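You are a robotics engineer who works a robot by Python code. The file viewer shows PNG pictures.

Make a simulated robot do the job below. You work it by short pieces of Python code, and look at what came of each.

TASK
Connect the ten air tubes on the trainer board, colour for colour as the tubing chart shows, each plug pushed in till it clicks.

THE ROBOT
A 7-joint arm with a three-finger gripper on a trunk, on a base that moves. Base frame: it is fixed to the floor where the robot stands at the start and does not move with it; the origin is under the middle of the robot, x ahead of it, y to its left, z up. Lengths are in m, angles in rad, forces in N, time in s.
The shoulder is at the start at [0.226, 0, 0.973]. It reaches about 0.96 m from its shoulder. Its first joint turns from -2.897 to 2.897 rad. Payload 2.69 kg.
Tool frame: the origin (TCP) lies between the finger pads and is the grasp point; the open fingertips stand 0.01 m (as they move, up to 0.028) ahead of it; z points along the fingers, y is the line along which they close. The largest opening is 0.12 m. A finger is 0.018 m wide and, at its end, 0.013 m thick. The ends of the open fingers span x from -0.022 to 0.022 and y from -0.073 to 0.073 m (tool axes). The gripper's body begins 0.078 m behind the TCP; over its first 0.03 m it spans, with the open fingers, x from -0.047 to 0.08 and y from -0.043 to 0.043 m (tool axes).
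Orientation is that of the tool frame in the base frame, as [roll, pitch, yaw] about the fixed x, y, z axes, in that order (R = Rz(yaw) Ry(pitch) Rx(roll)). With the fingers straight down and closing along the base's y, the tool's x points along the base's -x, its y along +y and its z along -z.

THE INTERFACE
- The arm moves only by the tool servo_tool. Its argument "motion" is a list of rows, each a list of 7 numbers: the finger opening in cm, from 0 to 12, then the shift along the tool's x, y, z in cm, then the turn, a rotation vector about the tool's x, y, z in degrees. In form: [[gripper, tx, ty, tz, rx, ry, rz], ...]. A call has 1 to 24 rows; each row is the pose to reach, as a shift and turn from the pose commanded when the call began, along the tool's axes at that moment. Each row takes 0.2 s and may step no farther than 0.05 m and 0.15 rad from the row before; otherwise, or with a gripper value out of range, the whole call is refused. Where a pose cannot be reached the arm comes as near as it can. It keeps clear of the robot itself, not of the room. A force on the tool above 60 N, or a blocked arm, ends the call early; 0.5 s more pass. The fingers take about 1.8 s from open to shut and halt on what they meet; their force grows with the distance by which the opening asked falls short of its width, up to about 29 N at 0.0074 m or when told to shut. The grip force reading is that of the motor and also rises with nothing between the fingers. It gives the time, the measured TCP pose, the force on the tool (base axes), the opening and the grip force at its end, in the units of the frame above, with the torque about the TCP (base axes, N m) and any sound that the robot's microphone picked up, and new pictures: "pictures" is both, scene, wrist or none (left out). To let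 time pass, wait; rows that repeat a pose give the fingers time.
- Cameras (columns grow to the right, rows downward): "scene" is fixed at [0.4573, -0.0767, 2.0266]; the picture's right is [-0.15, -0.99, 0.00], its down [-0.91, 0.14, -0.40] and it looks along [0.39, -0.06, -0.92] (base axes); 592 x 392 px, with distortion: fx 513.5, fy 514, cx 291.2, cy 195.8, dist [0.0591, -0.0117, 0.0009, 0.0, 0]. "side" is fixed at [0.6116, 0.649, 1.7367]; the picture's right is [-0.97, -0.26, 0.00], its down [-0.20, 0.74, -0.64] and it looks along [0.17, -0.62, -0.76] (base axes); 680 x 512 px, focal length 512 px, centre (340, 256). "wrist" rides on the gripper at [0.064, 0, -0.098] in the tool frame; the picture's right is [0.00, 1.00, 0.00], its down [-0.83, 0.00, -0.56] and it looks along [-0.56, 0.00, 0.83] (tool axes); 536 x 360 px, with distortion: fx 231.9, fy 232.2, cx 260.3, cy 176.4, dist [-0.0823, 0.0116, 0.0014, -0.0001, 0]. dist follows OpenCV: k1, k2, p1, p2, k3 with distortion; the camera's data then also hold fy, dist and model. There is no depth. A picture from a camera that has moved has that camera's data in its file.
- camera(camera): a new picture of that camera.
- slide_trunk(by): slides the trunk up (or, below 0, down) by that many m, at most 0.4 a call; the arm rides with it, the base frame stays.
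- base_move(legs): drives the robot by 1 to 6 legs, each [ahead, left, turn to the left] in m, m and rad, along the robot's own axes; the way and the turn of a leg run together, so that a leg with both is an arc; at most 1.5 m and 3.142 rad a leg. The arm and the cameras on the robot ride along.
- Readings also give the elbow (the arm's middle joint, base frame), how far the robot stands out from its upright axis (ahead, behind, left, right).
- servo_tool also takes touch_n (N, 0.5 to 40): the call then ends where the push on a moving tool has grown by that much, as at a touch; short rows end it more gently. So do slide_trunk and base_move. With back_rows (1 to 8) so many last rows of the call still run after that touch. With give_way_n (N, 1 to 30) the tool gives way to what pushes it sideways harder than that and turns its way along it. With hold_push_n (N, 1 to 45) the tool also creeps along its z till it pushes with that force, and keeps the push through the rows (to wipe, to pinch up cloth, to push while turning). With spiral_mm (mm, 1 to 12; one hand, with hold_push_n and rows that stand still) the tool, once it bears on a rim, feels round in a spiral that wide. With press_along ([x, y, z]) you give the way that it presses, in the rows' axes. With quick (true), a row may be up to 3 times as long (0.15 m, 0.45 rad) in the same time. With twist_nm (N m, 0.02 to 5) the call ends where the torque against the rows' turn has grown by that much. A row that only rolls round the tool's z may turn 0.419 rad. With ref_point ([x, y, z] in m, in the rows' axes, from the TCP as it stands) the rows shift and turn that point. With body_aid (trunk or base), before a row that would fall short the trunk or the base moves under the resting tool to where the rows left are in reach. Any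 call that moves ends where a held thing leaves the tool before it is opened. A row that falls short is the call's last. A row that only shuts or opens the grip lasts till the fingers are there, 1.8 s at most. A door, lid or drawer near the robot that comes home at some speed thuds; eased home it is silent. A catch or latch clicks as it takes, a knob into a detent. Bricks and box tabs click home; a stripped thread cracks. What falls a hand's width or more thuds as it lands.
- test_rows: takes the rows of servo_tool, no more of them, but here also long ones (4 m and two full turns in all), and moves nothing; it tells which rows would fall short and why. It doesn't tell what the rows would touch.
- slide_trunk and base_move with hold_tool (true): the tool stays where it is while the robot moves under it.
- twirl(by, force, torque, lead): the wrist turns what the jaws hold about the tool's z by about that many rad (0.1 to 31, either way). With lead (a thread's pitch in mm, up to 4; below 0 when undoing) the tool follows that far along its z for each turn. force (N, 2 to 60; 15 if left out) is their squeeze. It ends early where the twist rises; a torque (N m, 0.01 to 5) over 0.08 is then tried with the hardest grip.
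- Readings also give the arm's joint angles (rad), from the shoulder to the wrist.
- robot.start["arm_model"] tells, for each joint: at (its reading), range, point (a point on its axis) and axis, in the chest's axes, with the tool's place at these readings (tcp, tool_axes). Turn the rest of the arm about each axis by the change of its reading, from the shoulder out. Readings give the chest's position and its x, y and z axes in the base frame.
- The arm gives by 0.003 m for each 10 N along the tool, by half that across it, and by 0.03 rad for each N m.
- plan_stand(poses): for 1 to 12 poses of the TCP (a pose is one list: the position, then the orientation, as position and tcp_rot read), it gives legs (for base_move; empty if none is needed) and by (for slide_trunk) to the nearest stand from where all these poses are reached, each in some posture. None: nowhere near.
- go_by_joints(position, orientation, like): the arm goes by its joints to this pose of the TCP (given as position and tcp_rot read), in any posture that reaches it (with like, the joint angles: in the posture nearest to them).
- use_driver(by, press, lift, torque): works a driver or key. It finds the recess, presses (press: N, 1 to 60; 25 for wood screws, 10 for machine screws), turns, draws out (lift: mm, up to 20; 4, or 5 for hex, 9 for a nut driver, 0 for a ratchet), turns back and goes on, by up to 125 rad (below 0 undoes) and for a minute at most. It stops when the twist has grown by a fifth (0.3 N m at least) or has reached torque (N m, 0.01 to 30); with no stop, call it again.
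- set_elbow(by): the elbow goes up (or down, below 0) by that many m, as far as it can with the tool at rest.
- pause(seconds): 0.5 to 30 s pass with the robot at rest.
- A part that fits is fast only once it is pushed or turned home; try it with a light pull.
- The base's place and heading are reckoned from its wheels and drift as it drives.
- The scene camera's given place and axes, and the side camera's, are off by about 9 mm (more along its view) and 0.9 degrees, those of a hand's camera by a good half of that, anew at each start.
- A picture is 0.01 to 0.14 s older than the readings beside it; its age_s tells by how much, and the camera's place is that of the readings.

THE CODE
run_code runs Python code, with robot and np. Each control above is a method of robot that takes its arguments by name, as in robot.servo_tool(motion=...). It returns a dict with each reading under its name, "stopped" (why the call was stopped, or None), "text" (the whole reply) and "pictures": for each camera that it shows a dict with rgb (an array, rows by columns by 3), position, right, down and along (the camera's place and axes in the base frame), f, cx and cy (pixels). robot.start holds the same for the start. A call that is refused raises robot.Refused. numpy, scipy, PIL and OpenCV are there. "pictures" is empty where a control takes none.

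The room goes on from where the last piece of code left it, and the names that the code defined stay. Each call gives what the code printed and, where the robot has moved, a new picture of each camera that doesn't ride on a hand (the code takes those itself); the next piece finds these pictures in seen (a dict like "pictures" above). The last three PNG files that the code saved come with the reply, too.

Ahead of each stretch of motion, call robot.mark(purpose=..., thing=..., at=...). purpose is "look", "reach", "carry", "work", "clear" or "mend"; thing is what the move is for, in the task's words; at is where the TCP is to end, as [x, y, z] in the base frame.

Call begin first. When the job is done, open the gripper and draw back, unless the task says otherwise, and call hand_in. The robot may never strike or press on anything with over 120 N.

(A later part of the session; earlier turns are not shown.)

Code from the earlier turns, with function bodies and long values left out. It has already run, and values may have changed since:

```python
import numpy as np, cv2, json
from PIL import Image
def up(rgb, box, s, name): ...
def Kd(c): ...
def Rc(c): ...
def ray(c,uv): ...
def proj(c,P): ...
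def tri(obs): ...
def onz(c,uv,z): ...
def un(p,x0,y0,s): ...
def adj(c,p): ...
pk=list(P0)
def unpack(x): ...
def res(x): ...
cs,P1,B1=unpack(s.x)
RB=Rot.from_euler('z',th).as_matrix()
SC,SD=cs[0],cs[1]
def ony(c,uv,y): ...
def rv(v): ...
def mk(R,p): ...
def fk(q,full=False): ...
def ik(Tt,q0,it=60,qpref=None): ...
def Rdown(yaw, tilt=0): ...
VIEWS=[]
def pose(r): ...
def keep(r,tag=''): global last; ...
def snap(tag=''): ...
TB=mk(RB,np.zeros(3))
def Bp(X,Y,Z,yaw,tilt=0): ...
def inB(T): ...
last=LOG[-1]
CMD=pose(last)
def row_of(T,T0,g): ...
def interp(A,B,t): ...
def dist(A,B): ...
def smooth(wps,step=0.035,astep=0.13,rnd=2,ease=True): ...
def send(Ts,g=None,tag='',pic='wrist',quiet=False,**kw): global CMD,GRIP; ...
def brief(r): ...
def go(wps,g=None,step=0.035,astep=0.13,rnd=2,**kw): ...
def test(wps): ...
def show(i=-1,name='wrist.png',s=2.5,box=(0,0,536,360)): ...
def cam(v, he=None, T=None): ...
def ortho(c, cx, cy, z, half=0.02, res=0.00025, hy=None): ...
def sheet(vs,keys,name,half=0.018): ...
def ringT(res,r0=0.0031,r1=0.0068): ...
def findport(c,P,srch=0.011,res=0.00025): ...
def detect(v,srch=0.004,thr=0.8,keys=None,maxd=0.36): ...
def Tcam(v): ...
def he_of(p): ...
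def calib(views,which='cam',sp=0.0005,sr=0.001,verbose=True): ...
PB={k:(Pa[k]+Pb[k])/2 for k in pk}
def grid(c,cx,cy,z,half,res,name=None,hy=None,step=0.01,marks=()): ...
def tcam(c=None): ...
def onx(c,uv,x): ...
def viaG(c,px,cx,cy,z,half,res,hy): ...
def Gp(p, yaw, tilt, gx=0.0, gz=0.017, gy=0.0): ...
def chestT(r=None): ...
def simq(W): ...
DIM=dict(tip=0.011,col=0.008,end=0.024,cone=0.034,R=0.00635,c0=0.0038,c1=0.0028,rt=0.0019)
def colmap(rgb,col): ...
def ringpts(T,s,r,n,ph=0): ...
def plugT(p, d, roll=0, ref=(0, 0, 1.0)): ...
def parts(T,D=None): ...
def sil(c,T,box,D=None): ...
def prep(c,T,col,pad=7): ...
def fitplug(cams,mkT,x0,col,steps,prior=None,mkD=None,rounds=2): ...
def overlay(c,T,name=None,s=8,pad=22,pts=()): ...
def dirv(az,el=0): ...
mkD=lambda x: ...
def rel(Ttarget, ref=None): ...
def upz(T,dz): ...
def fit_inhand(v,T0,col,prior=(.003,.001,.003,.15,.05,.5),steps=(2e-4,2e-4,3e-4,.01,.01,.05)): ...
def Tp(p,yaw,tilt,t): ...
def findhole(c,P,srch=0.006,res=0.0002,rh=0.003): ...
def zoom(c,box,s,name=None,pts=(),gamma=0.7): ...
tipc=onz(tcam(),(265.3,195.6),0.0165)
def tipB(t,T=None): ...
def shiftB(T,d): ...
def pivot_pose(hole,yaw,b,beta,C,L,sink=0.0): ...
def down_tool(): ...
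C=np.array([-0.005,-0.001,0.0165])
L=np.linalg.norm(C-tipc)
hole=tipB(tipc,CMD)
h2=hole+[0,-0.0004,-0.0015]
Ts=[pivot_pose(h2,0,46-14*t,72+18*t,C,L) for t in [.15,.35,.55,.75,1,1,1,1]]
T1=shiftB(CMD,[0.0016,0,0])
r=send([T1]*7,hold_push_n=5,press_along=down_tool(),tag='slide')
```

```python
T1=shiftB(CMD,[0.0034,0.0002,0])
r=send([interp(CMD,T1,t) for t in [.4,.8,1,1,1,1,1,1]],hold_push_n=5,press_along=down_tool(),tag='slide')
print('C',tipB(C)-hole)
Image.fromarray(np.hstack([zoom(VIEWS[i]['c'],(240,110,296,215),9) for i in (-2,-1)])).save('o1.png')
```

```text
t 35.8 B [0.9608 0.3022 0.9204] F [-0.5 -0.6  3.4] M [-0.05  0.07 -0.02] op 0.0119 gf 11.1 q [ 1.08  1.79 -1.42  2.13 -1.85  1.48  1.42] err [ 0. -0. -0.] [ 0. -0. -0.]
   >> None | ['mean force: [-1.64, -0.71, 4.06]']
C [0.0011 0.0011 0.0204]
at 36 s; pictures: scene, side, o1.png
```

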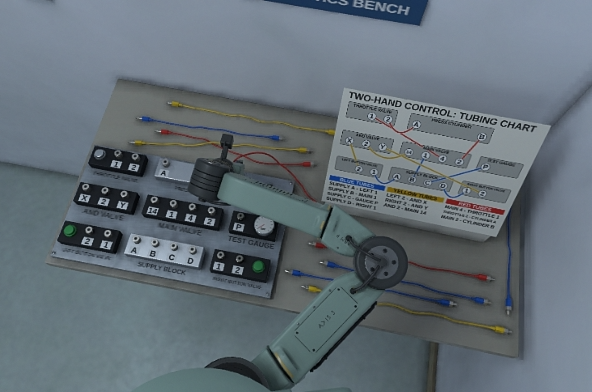

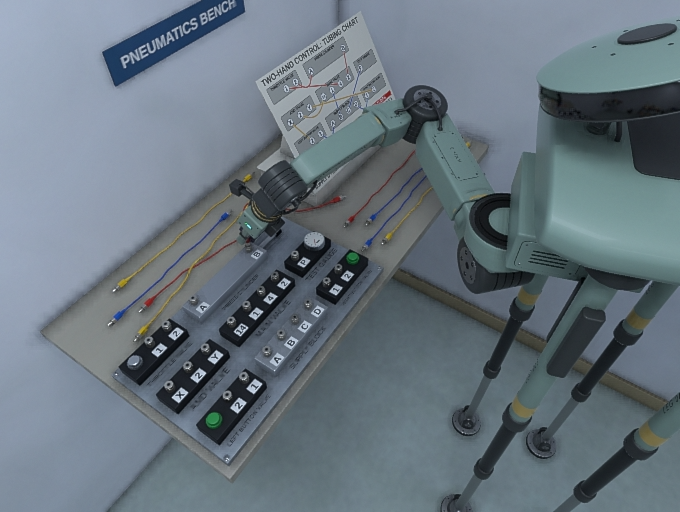

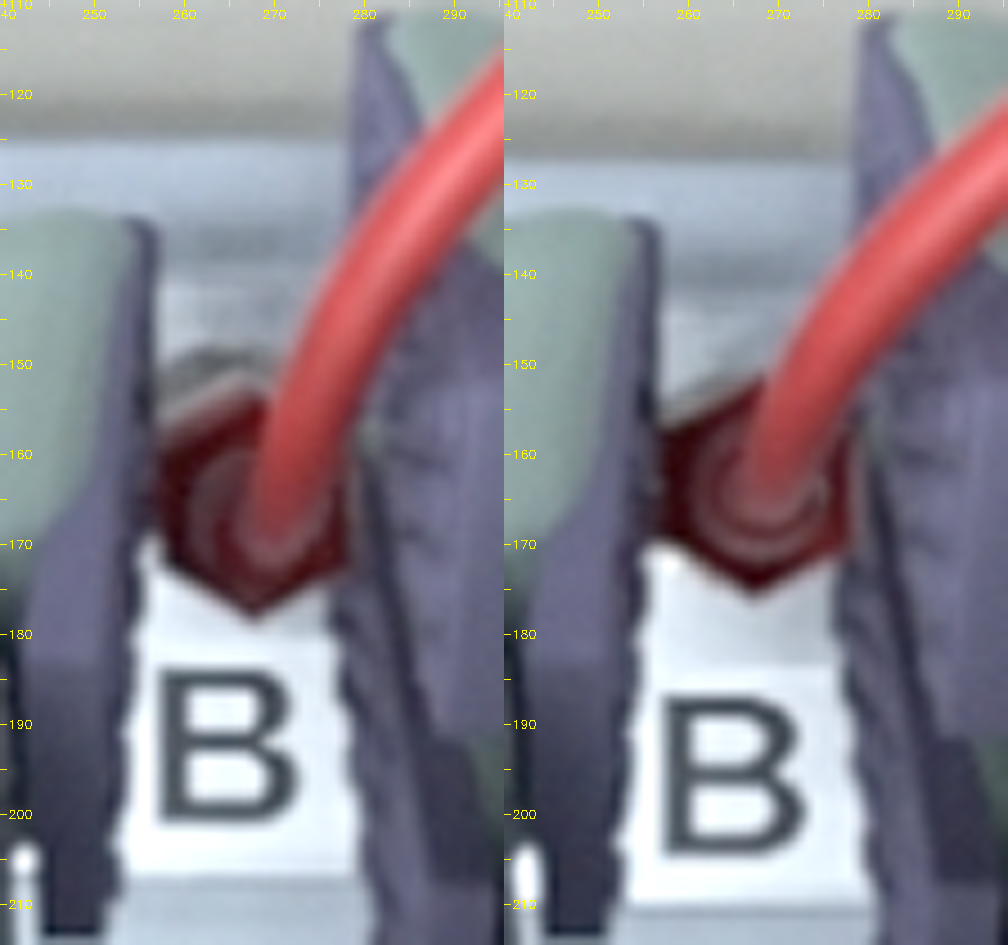

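```python
T1=shiftB(CMD,[-0.0004,0,0])
r=send([T1]*9,g=0.2,hold_push_n=16,press_along=down_tool(),tag='press')
print('C',tipB(C)-hole)
Image.fromarray(np.hstack([zoom(VIEWS[i]['c'],(240,110,296,215),9) for i in (-2,-1)])).save('o1.png')
up(robot.camera(camera='side')['pictures']['side']['rgb'],(215,190,305,280),10,'o2.png')
```

```text
t 38.4 B [0.9606 0.3016 0.9153] F [ 1.5 -1.2 14.4] M [-0.09 -0.11 -0.01] op 0.0119 gf 28.9 q [ 1.08  1.78 -1.44  2.14 -1.87  1.47  1.43] err [ 0. -0. -0.] [-0.  0. -0.]
   >> None | ['mean force: [1.03, -1.57, 13.75]', 'heard: snap']
C [0.0011 0.0005 0.0153]
at 38 s; pictures: scene, side, o1.png, o2.png
```

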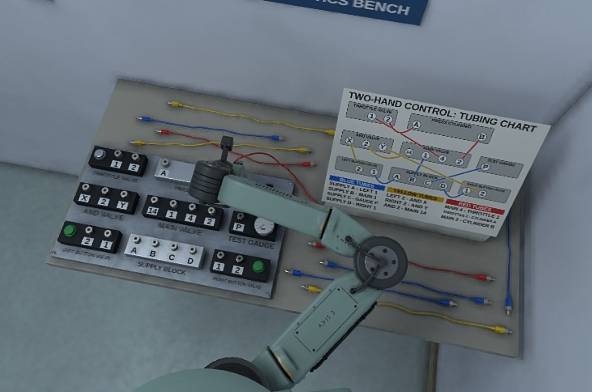

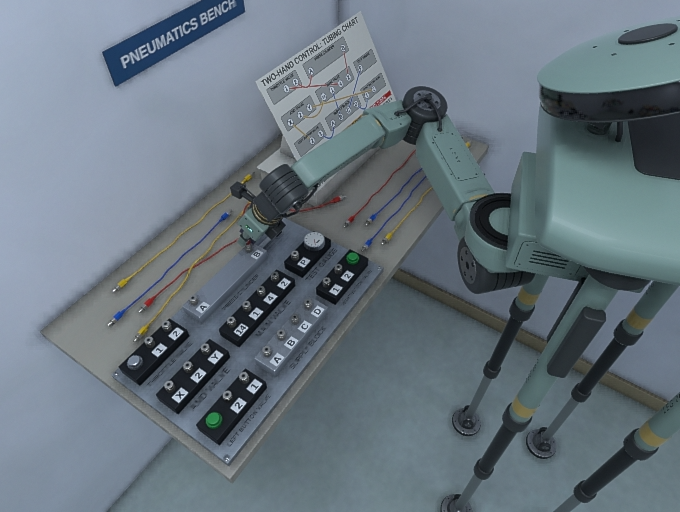

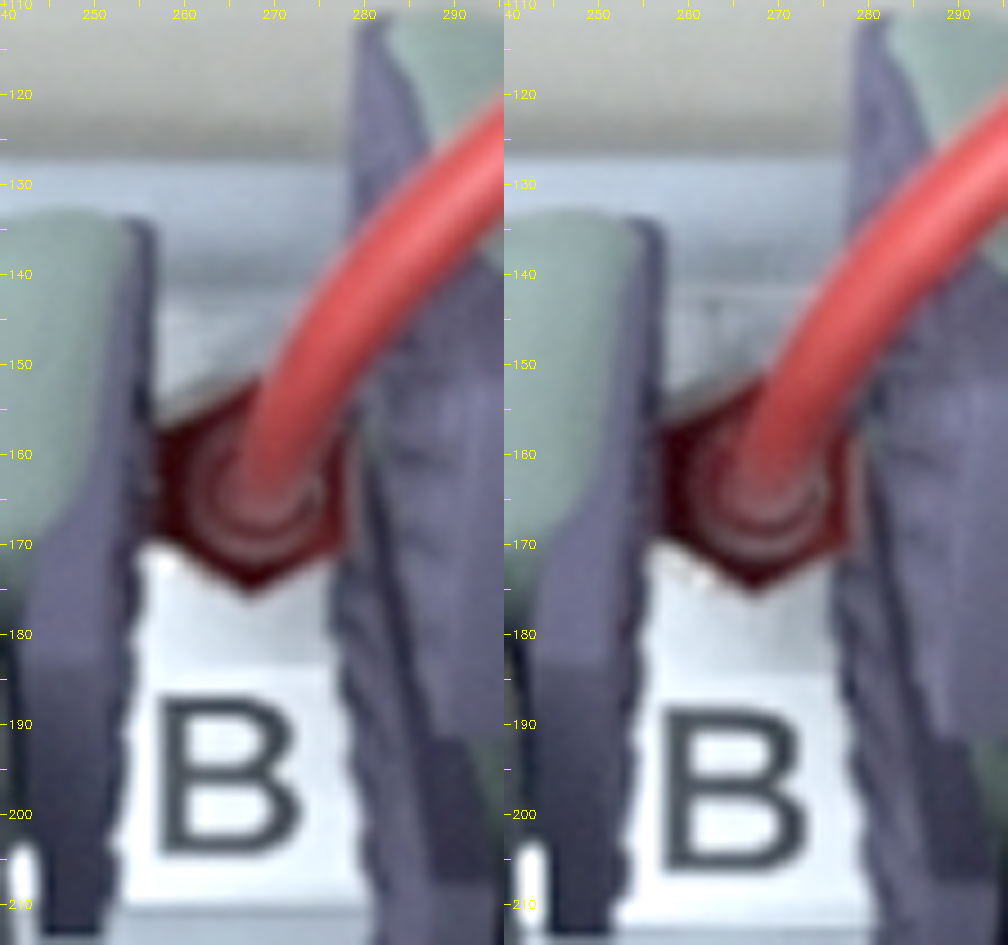

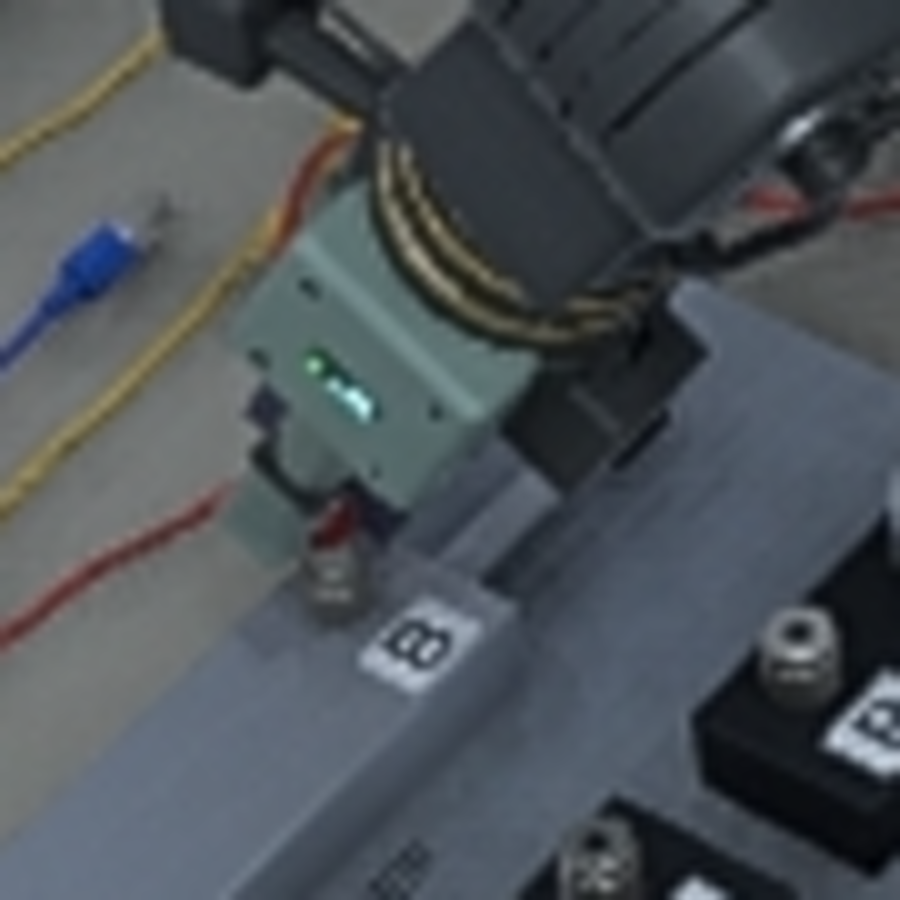

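```python
z0=tipB(C)[2]
r=send([upz(CMD,.003)]+[upz(CMD,.005)]*3,pic=None)
print('rise',tipB(C)[2]-z0)
```

```text
t 39.3 B [0.9608 0.3016 0.9153] F [ 1.5 -0.   4.6] M [-0.03 -0.06  0.04] op 0.0119 gf 28.5 q [ 1.08  1.79 -1.44  2.13 -1.86  1.48  1.43] err [-2.5  0.1  4.4] [ 0.03 -0.46  0.05]
   >> None | ['mean force: [1.34, -0.43, 4.43]']
rise -3.473188710401143e-05
at 39 s; pictures: scene, side
```

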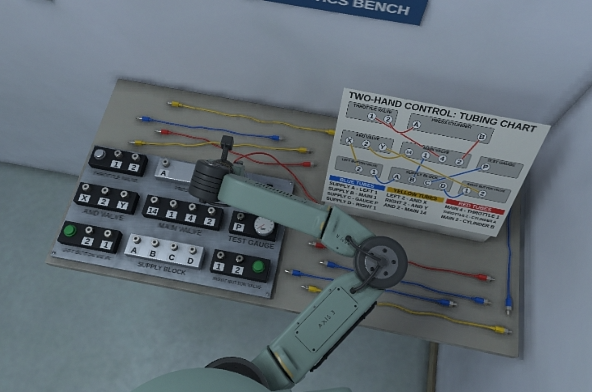

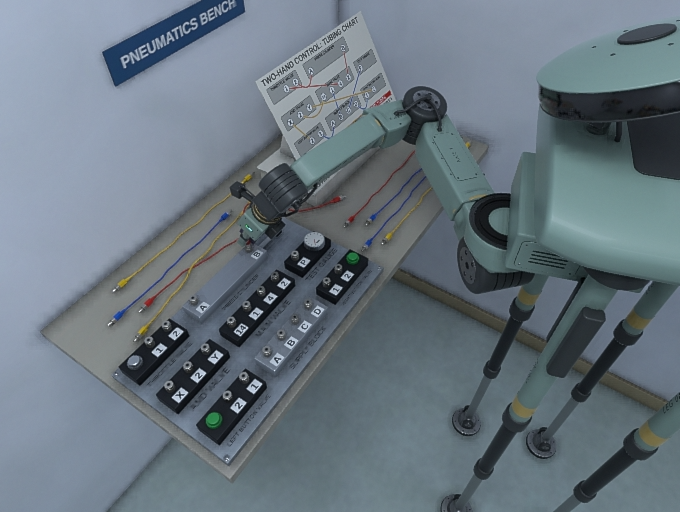

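```python
r=send([upz(CMD,.003)]+[upz(CMD,.0045)]*3,pic=None)
print('rise',tipB(C)[2]-z0)
scn=robot.camera(camera='scene')['pictures']['scene']; up(scn['rgb'],(200,120,380,260),6,'o1.png')
```

```text
t 40.2 B [0.9612 0.3016 0.9154] F [-1.  -0.8 -5.5] M [-0.02  0.03  0.  ] op 0.0119 gf 28.9 q [ 1.08  1.79 -1.44  2.13 -1.85  1.48  1.42] err [-4.5  0.1  8.2] [-0.14 -0.8   0.05]
   >> None | ['mean force: [-0.38, -0.24, -5.06]']
rise 3.644048451267867e-05
at 40 s; pictures: scene, side, o1.png
```

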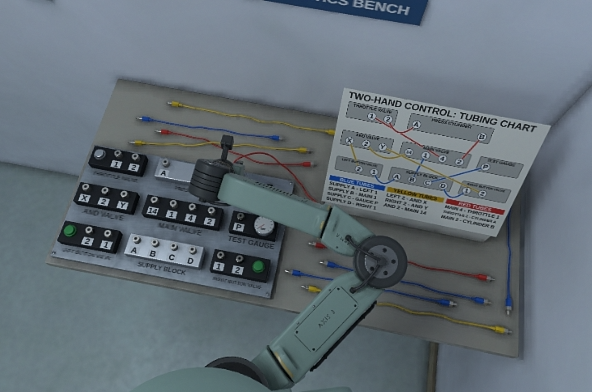

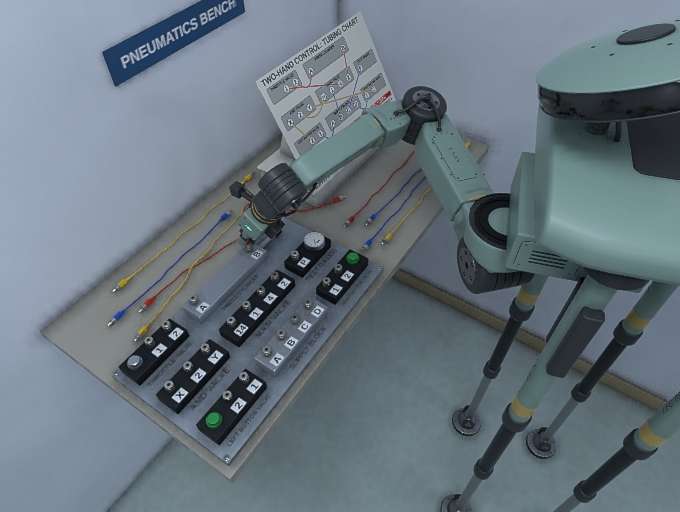

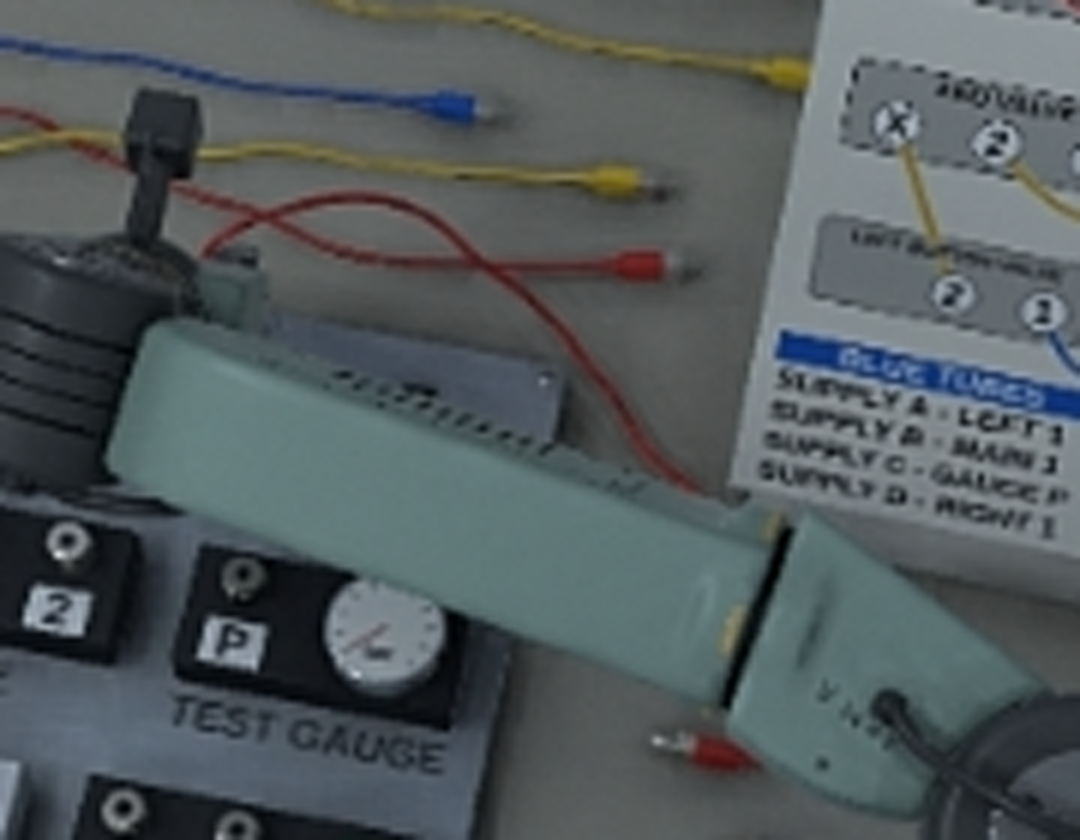

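```python
def fixedB(name,pic=None):
    c=dict({'scene':SC,'side':SD}[name]); c['rgb']=(pic or robot.camera(camera=name)['pictures'][name])['rgb']
    c['position']=RB.T@c['position']+FOFF
    for k in('right','down','along'): c[k]=RB.T@c[k]
    return c
FOFF=np.mean([PB[k]-RB.T@P1[k] for k in pk],0); print(FOFF)
ZT=0.8265; ZP=ZT+0.006
def tops(cx=0.93,cy=0.2,half=0.26,hy=0.5,res=0.001,z=None,name='top.png',step=0.05):
    ims=[grid(fixedB(n),cx,cy,ZP if z is None else z,half,res,hy=hy,step=step) for n in('scene','side')]
    Image.fromarray(np.vstack(ims) if hy>half else np.hstack(ims)).save(name)
tops(0.92,0.06,0.08,0.1,0.0003,step=0.02)
grid(cam(VIEWS[-1]),0.92,0.08,ZP,0.08,0.0003,'g1.png',hy=0.1,step=0.02);
```

```text
[0.0028 0.0003 0.0012]
at 40 s; pictures: top.png, g1.png
```

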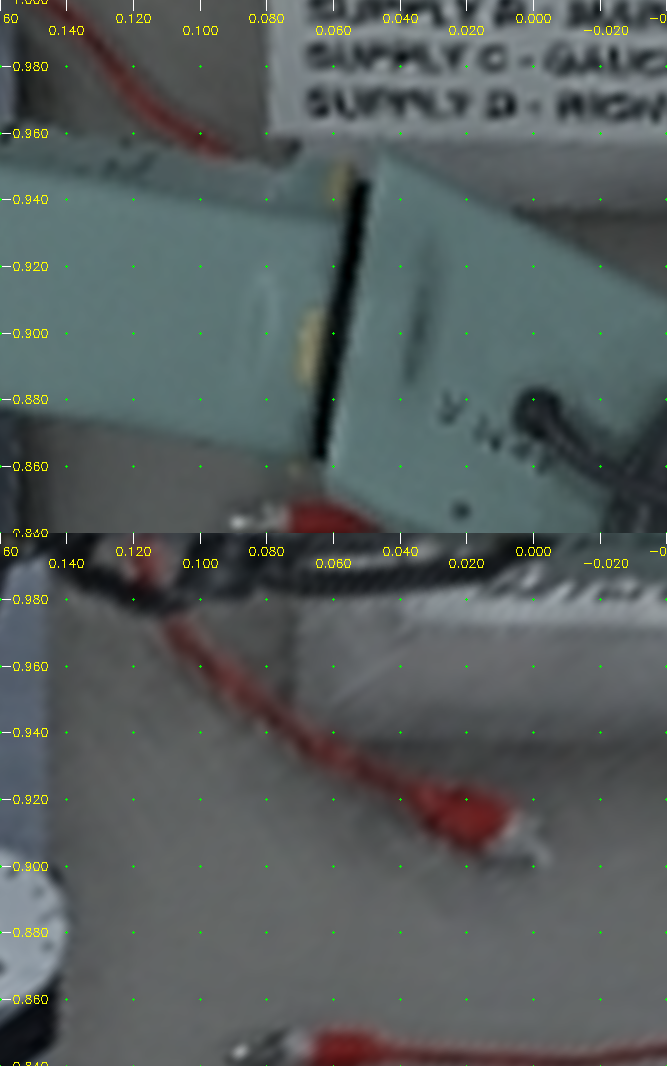

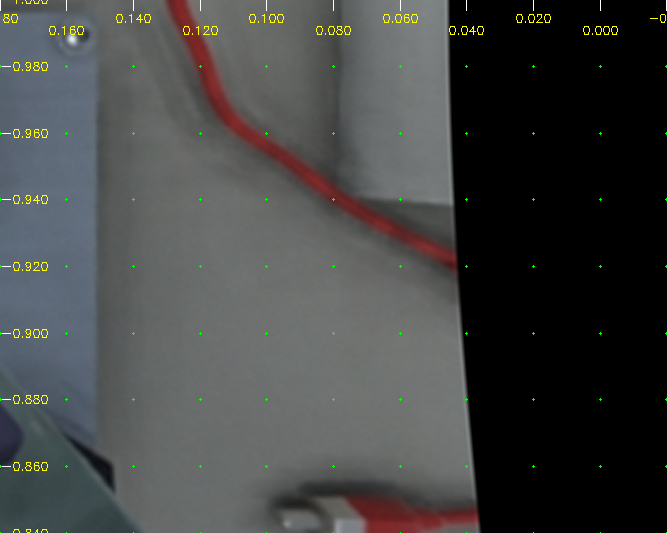

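```python
def along(T,d): return T@mk(np.eye(3),np.array(d,float))
def L3(T): return [float(a) for a in T[:3,3]]
CMD=pose(last)
robot.mark(purpose='clear',thing='red tube plug in cylinder B',at=L3(along(CMD,[0,0,-.06])))
Tn=upz(CMD,-.002)
send([Tn,Tn],g=2.4,pic=None,quiet=True)
CMD=pose(last)
Tr=along(CMD,[-0.01,0,-.06])
robot.mark(purpose='reach',thing='free end of the red tube',at=L3(Bp(.90,.02,.85,80)))
r=go([Tr,Bp(.87,.20,.985,35,12),Bp(.885,.09,.94,80,0)],g=2.4,tag='r2b_far'); show(name='w1.png',s=2)
r=go([Bp(.887,.02,.895,80,0)],g=2.0,step=0.03,tag='r2b_hover'); show(name='w2.png',s=2)
grid(cam(VIEWS[-1]),0.915,0.03,ZP,0.04,0.0001,'g1.png',hy=0.055);
```

```text
t 44.2 B [0.8847 0.0888 0.9384] F [0.7 0.5 0. ] M [-0.01  0.02  0.  ] op 0.024 gf 0.0 q [ 1.53  1.77 -1.3   1.98 -1.27  1.74 -0.56] err [-1.2 -0.1  1.6] [0.32 0.11 0.08]
t 45.5 B [0.8871 0.0204 0.8939] F [ 0.3 -0.2  0.3] M [-0.01 -0.01 -0.04] op 0.0199 gf 0.0 q [ 1.66  1.75 -1.41  1.96 -1.35  1.65 -0.74] err [0.4 0.  1.1] [ 0.21 -0.34  0.14]
at 45 s; pictures: scene, side, w1.png, w2.png, g1.png
```

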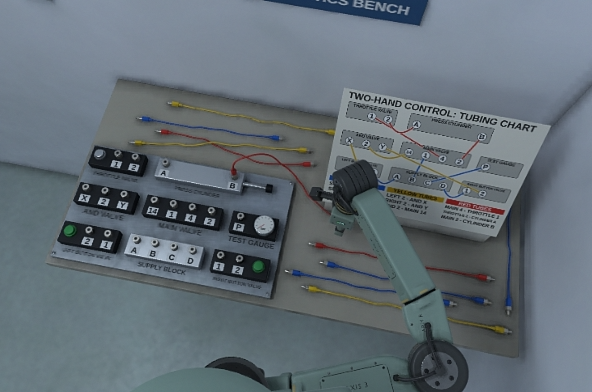

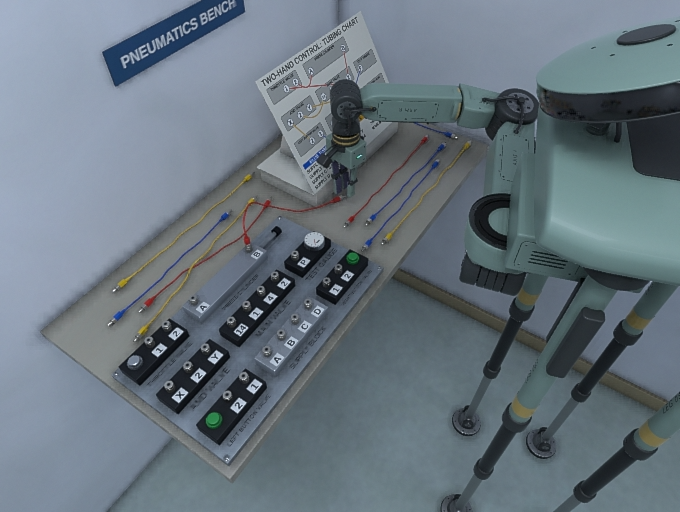

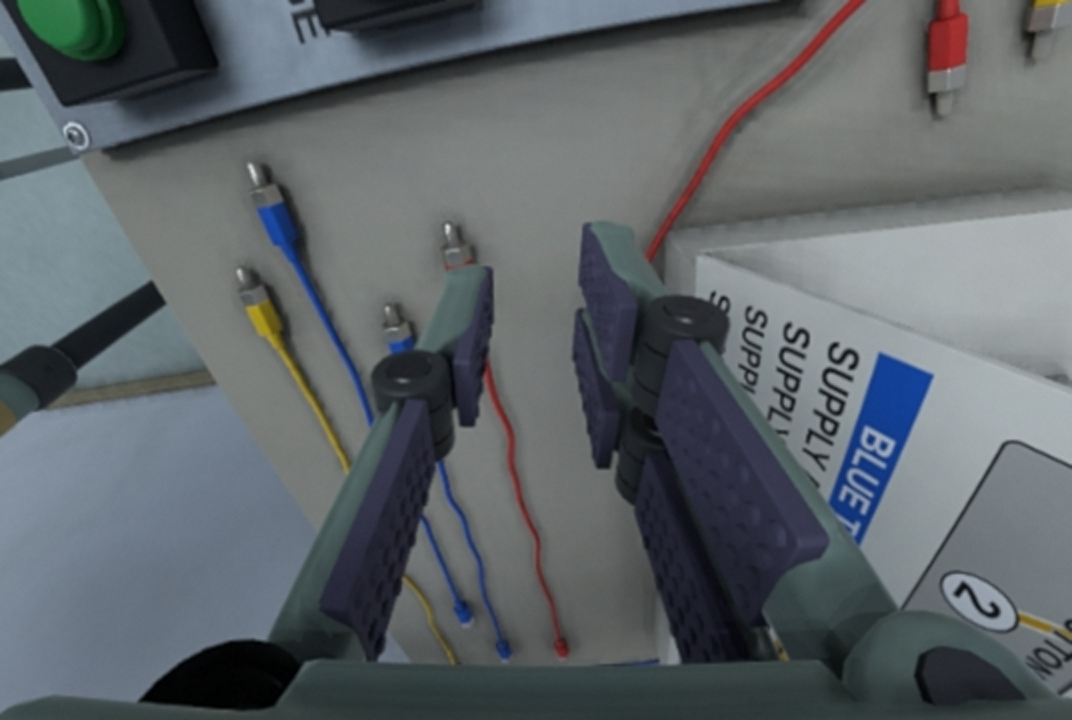

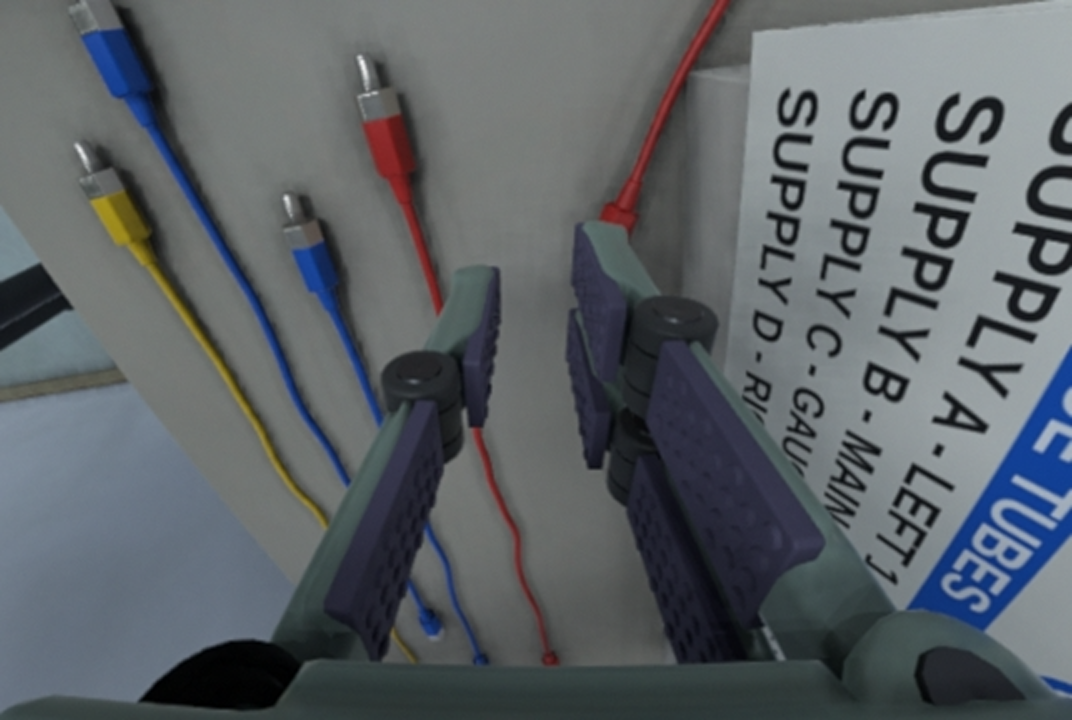

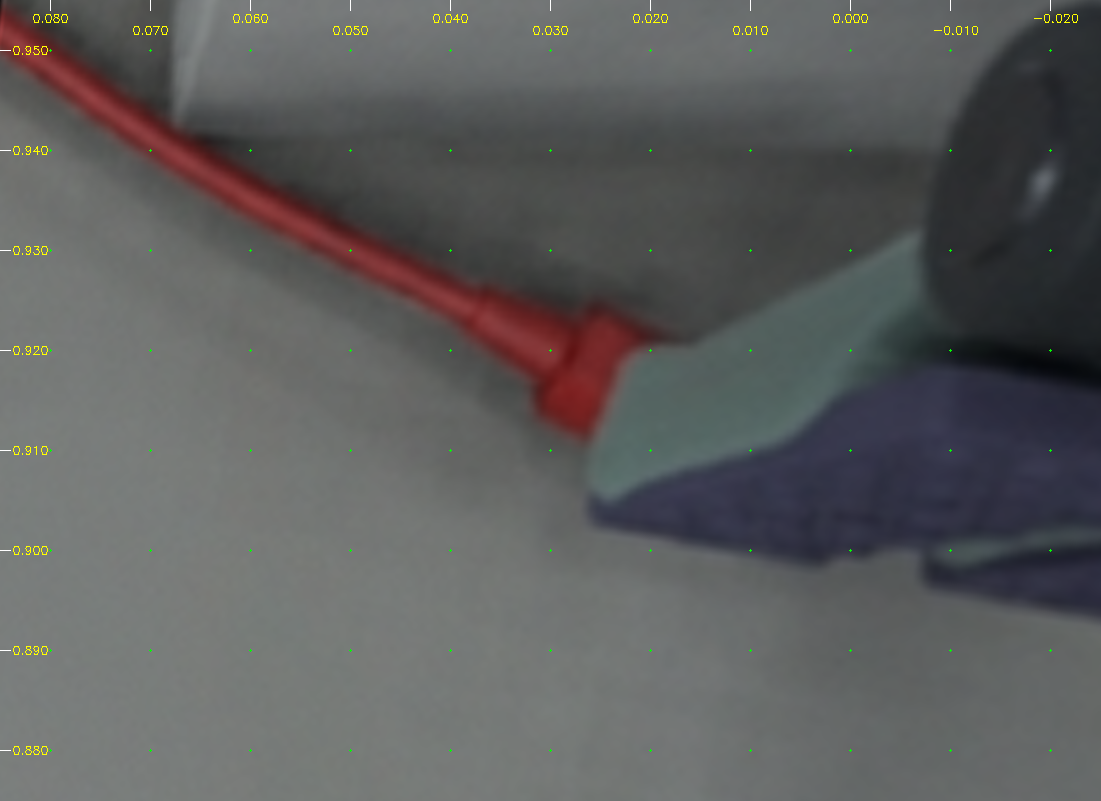

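```python
ca,cb_,cc=cam(VIEWS[-2]),cam(VIEWS[-1]),cam([v for v in VIEWS if v['tag']=='h1'][0]); cd=cam([v for v in VIEWS if v['tag']=='a4'][0])
Pc,e=tri([(ca,un((696,253),0,0,2)),(cb_,un((753,32),0,0,2)),(cc,un((366,540),0,0,2.5)),(cd,un((969,206),0,0,2.5))]); print('chart corner',Pc,np.round(e,4))
print('edge further on',onz(cb_,un((722,350),0,0,2),Pc[2]),onz(cc,un((240,0),0,0,2.5),Pc[2]))
ct=tcam()
for p in [(717,323),(633,318),(674,297),(674,338)]: print(p,onx(ct,un(p,0,0,2),0.0225))
for p in [(384,372),(458,372)]: print(p,onx(ct,un(p,0,0,2),0.0095))
print('tip outer',onx(ct,un((628,230),0,0,2),0.021))
```

```text
chart corner [0.9427 0.0778 0.8789] [0.0006 0.001  0.0011 0.0008]
edge further on [ 0.9389 -0.0028  0.8789] [ 0.9415 -0.0233  0.8789]
(717, 323) [ 0.0225  0.0282 -0.0323]
(633, 318) [ 0.0225  0.0145 -0.0309]
(674, 297) [ 0.0225  0.0236 -0.023 ]
(674, 338) [ 0.0225  0.0197 -0.0371]
(384, 372) [ 0.0095 -0.0297 -0.0284]
(458, 372) [ 0.0095 -0.0158 -0.0283]
tip outer [0.021  0.0234 0.0183]
at 45 s; pictures: none, as the robot has not moved
```

```python
Ft=np.array([0.022,0.010,0.022])
def Fp(p,yaw,roll,t=Ft,tilt=0):
    R=Rdown(np.radians(yaw),np.radians(tilt))@rv([np.radians(roll),0,0]); return TB@mk(R,np.array(p)-R@t)
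ref=VIEWS[-1]['T']; off=CMD@np.linalg.inv(ref)
W=[off@Fp([.9225,.018,ZT+.025],80,-10),off@Fp([.924,.018,ZT+.014],80,-10),off@Fp([.924,.018,ZT+.010],80,-10),off@Fp([.924,.018,ZT+.0075],80,-10)]
Ts=[interp(CMD,W[0],t) for t in(.3,.7,1)]+W[1:]
r=send(Ts,touch_n=4,tag='rake0'); show(name='w1.png',s=5,box=(170,60,400,260))
```

```text
t 48.2 B [ 0.9065 -0.0013  0.8548] F [-0.3  0.8  0.1] M [ 0.02  0.02 -0.02] op 0.0199 gf 0.1 q [ 1.74  1.68 -1.47  2.04 -1.55  1.49 -0.75] err [-0.  -0.4  0.1] [ 0.43 -0.1   0.27]
at 48 s; pictures: scene, side, w1.png
```

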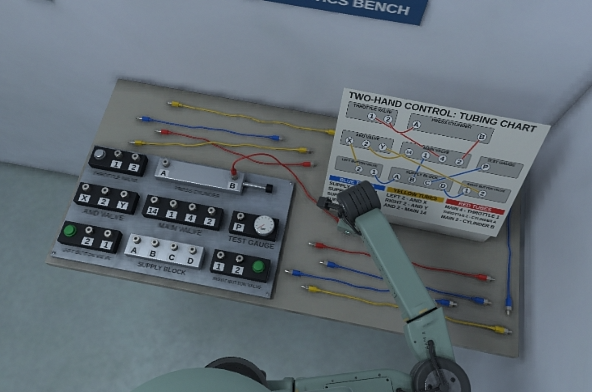

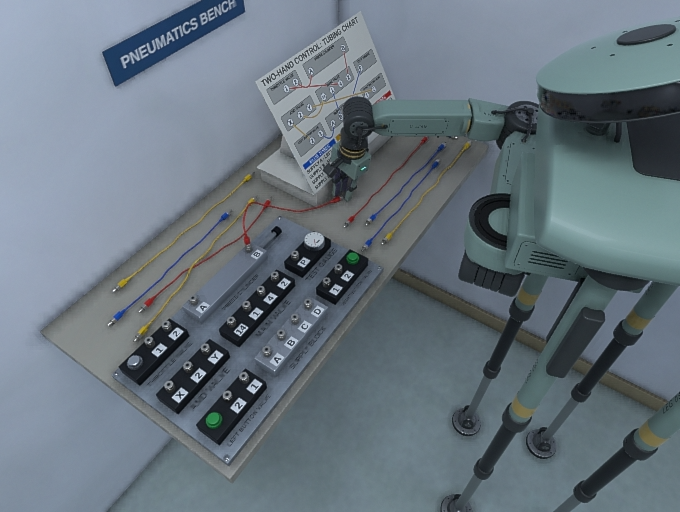

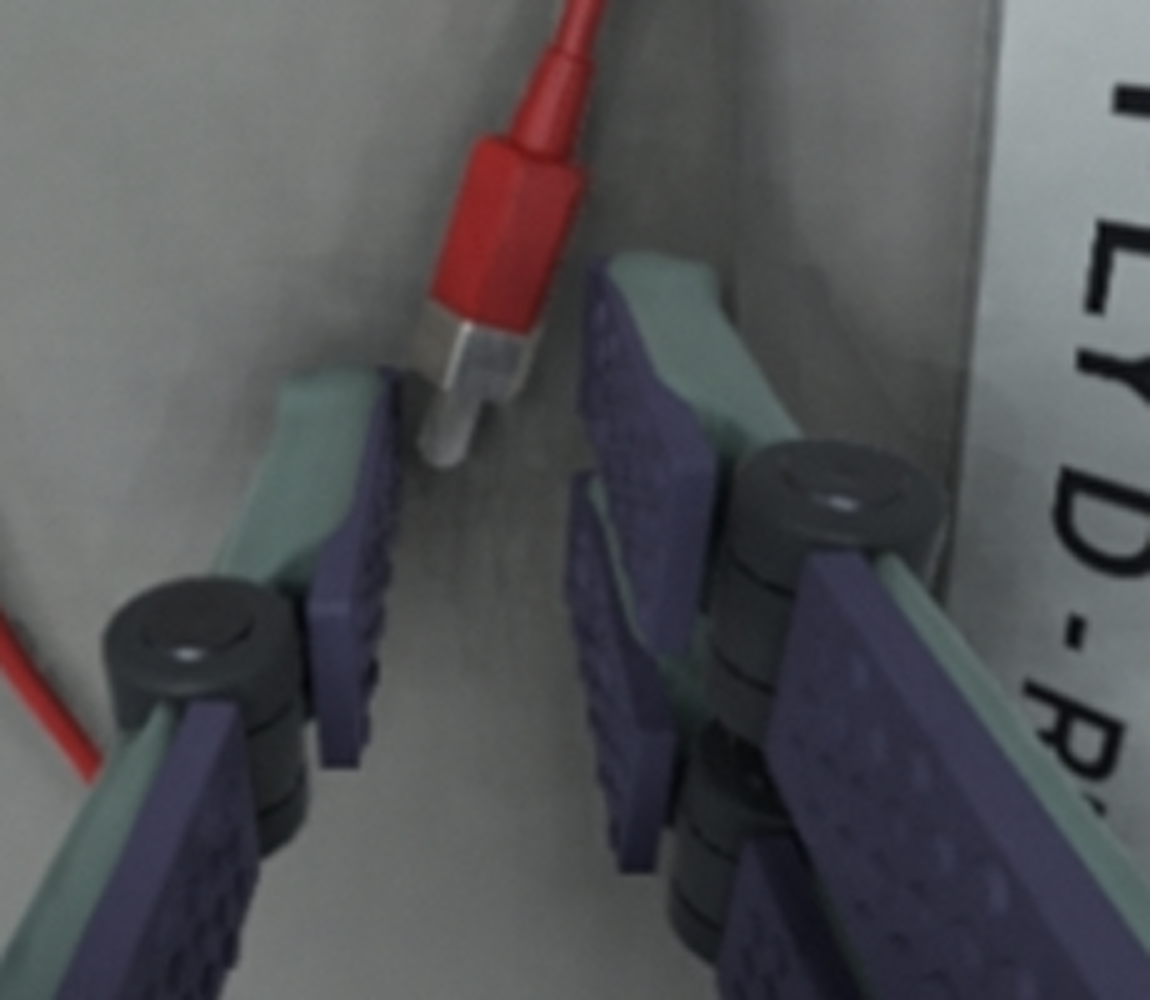

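```python
W=[off@Fp([.921,.022,ZT+.0072],79,-9.5),off@Fp([.917,.029,ZT+.006],77,-8),off@Fp([.912,.037,ZT+.004],74,-5),off@Fp([.908,.043,ZT+.0022],71,-1.5),off@Fp([.907,.045,ZT+.001],70,0)]
r=send(W,g=[2.0,2.2,2.4,2.4,2.4],tag='rake1'); show(name='w1.png',s=5,box=(170,60,400,260))
```

```text
t 49.7 B [0.8911 0.0286 0.8507] F [-0.5 -0.1 -0.5] M [-0.03 -0.02  0.04] op 0.0243 gf 0.1 q [ 1.65  1.7  -1.49  1.99 -1.42  1.58 -0.54] err [ 1.3  0.5 -0. ] [-0.18 -0.09  0.31]
at 50 s; pictures: scene, side, w1.png
```

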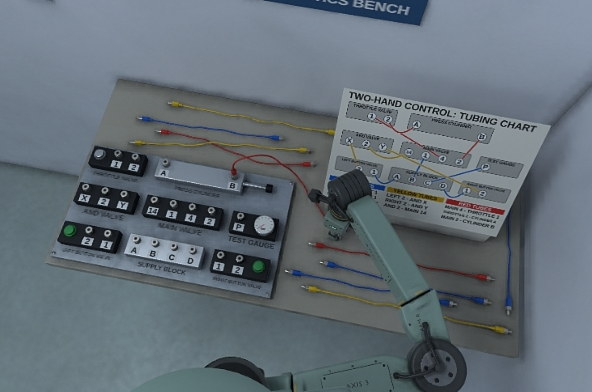

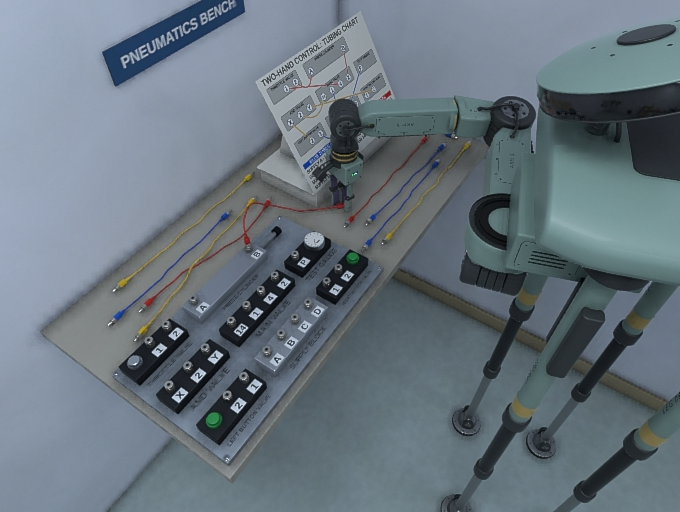

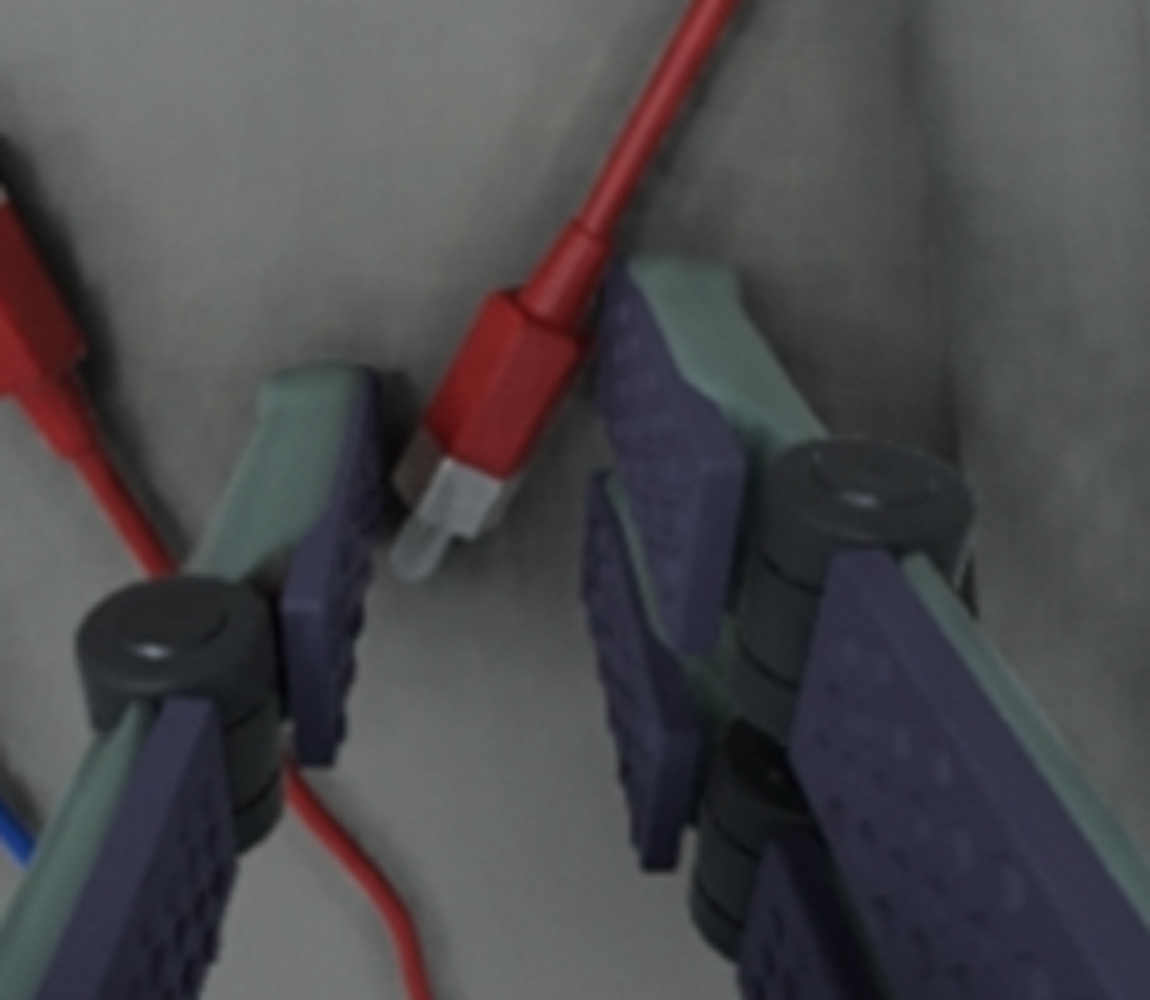

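```python
ct=tcam()
for n,p,z in [('rear top',(268,148.5),.010),('boundary top',(268,177),.010),('collar front top',(268,187.7),.010),('tip centre',(267,194.4),.016),('cone end top',(268.5,129.3),.0132),('L vertex rear',(256.3,145),.016),('R vertex rear',(280.2,145),.016),('L vertex bnd',(256.5,171),.016),('R vertex bnd',(279,171),.016)]:
    print(n,np.round(onz(ct,p,z)*1000,1))
def colmap(rgb,col):
    f=cv2.GaussianBlur(rgb.astype('f4'),(0,0),0.4); R,G,B=f[...,0],f[...,1],f[...,2]; s=R+G+B+12
    if col=='r': m=(R-np.maximum(G,B))/s; return np.clip((m-0.02)/0.15,0,1)
    if col=='b': m=(B-R)/s; return np.clip((m-0.15)/0.17,0,1)
    if col=='y': m=(np.minimum(R,G*1.15)-B)/s; return np.clip((m-0.05)/0.17,0,1)
vt=[v for v in VIEWS if v['tag']=='touch'][0]
mkD=lambda x:dict(DIM,end=x[3],cone=x[4],R=x[5],c0=x[6],c1=x[7],rt=x[8],col=0.0085)
mT=lambda x:plugT([x[0],x[1],0.016],[-np.cos(x[2]),np.sin(x[2]),0],ref=(0,0,-1.))
x,e=fitplug([tcam(vt['c'])],mT,[-.0215,0,0,.025,.035,.0068,.004,.0028,.002],'r',[2e-4,2e-4,.01]+[2e-4]*6,mkD=mkD); print(x*1000,e)
```

```text
rear top [ 5.6 -0.2 10. ]
boundary top [-12.2   0.2  10. ]
collar front top [-19.6   0.3  10. ]
tip centre [-29.2   0.   16. ]
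cone end top [14.9 -0.  13.2]
L vertex rear [ 4.7 -6.4 16. ]
R vertex rear [ 4.7  6.6 16. ]
L vertex bnd [-12.   -6.4  16. ]
R vertex bnd [-12.    6.7  16. ]
[-20.7444   0.3579   4.3802  25.3554  35.6105   6.6616   4.6155   2.6104   2.1805] 0.0045987339690327644
at 50 s; pictures: none, as the robot has not moved
```

```python
DIM.update(tip=0.0122,col=0.0076,end=0.0245,cone=0.0347,R=0.00666,c0=0.0046,c1=0.0026,rt=0.0022); TC=0.0096
def parts(T,D=None):
    D=D or DIM
    return dict(col=np.vstack([ringpts(T,0,D['R'],6),ringpts(T,D['col'],D['R'],6)]),body=np.vstack([ringpts(T,D['col'],D['R'],6),ringpts(T,D['end'],D['R'],6)]),
      cone=np.vstack([ringpts(T,D['end'],D['c0'],12),ringpts(T,D['cone'],D['c1'],12)]),tube=np.vstack([ringpts(T,D['cone'],D['rt'],8),ringpts(T,D['cone']+0.012,D['rt'],8)]),
      tip=np.vstack([ringpts(T,0,.0026,12),ringpts(T,-TC,.0026,12),ringpts(T,-TC-.0018,.0018,12),ringpts(T,-D['tip'],.0003,12)]))
def lying(x,z0=None):
    # x: body centre X,Y, azimuth, pitch (tip down >0), roll ; rests on z0
    z0=ZT if z0 is None else z0
    d=dirv(x[2],-x[3]); rr=(x[4]+np.pi/6)%(np.pi/3)-np.pi/6; h=0.0069*np.cos(np.pi/6-abs(rr))
    z=z0+h+0.016*np.sin(max(x[3],0))
    return plugT(np.array([x[0],x[1],z])+0.016*d,d,x[4])
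def fit_table(v,X,Y,az,col,z0=None,name='o1.png',rolls=(0,.35,-.35),pp=.06):
    c=cam(v) if 'T' in v else v; best=None
    for r0 in rolls:
        x,e=fitplug([c],lambda x:lying(x,z0),[X,Y,np.radians(az),0,r0],col,[2e-4,2e-4,.01,.02,.06],prior=[.02,.02,1,pp,1])
        if best is None or e<best[1]: best=(x,e)
    x,e=best; T=lying(x,z0)
    print('plug body',np.round(x[:2],4),'az',round(np.degrees(x[2]),1),'pitch',round(np.degrees(x[3]),1),'roll',round(np.degrees(x[4]),1),'e',round(e,3),'collar',T[:3,3])
    if name: overlay(c,T,name)
    return T
p0=onz(cam(VIEWS[-1]),un((505,380),170,60,5),ZP)
TP=fit_table(VIEWS[-1],p0[0],p0[1],-135,'r')
print(inB(pose(last))[:3,3])
```

```text
plug body [0.8955 0.0365] az -137.6 pitch -3.4 roll 2.4 e 0.011 collar [0.8837 0.0257 0.8336]
[0.8911 0.0286 0.8507]
at 50 s; pictures: o1.png
```

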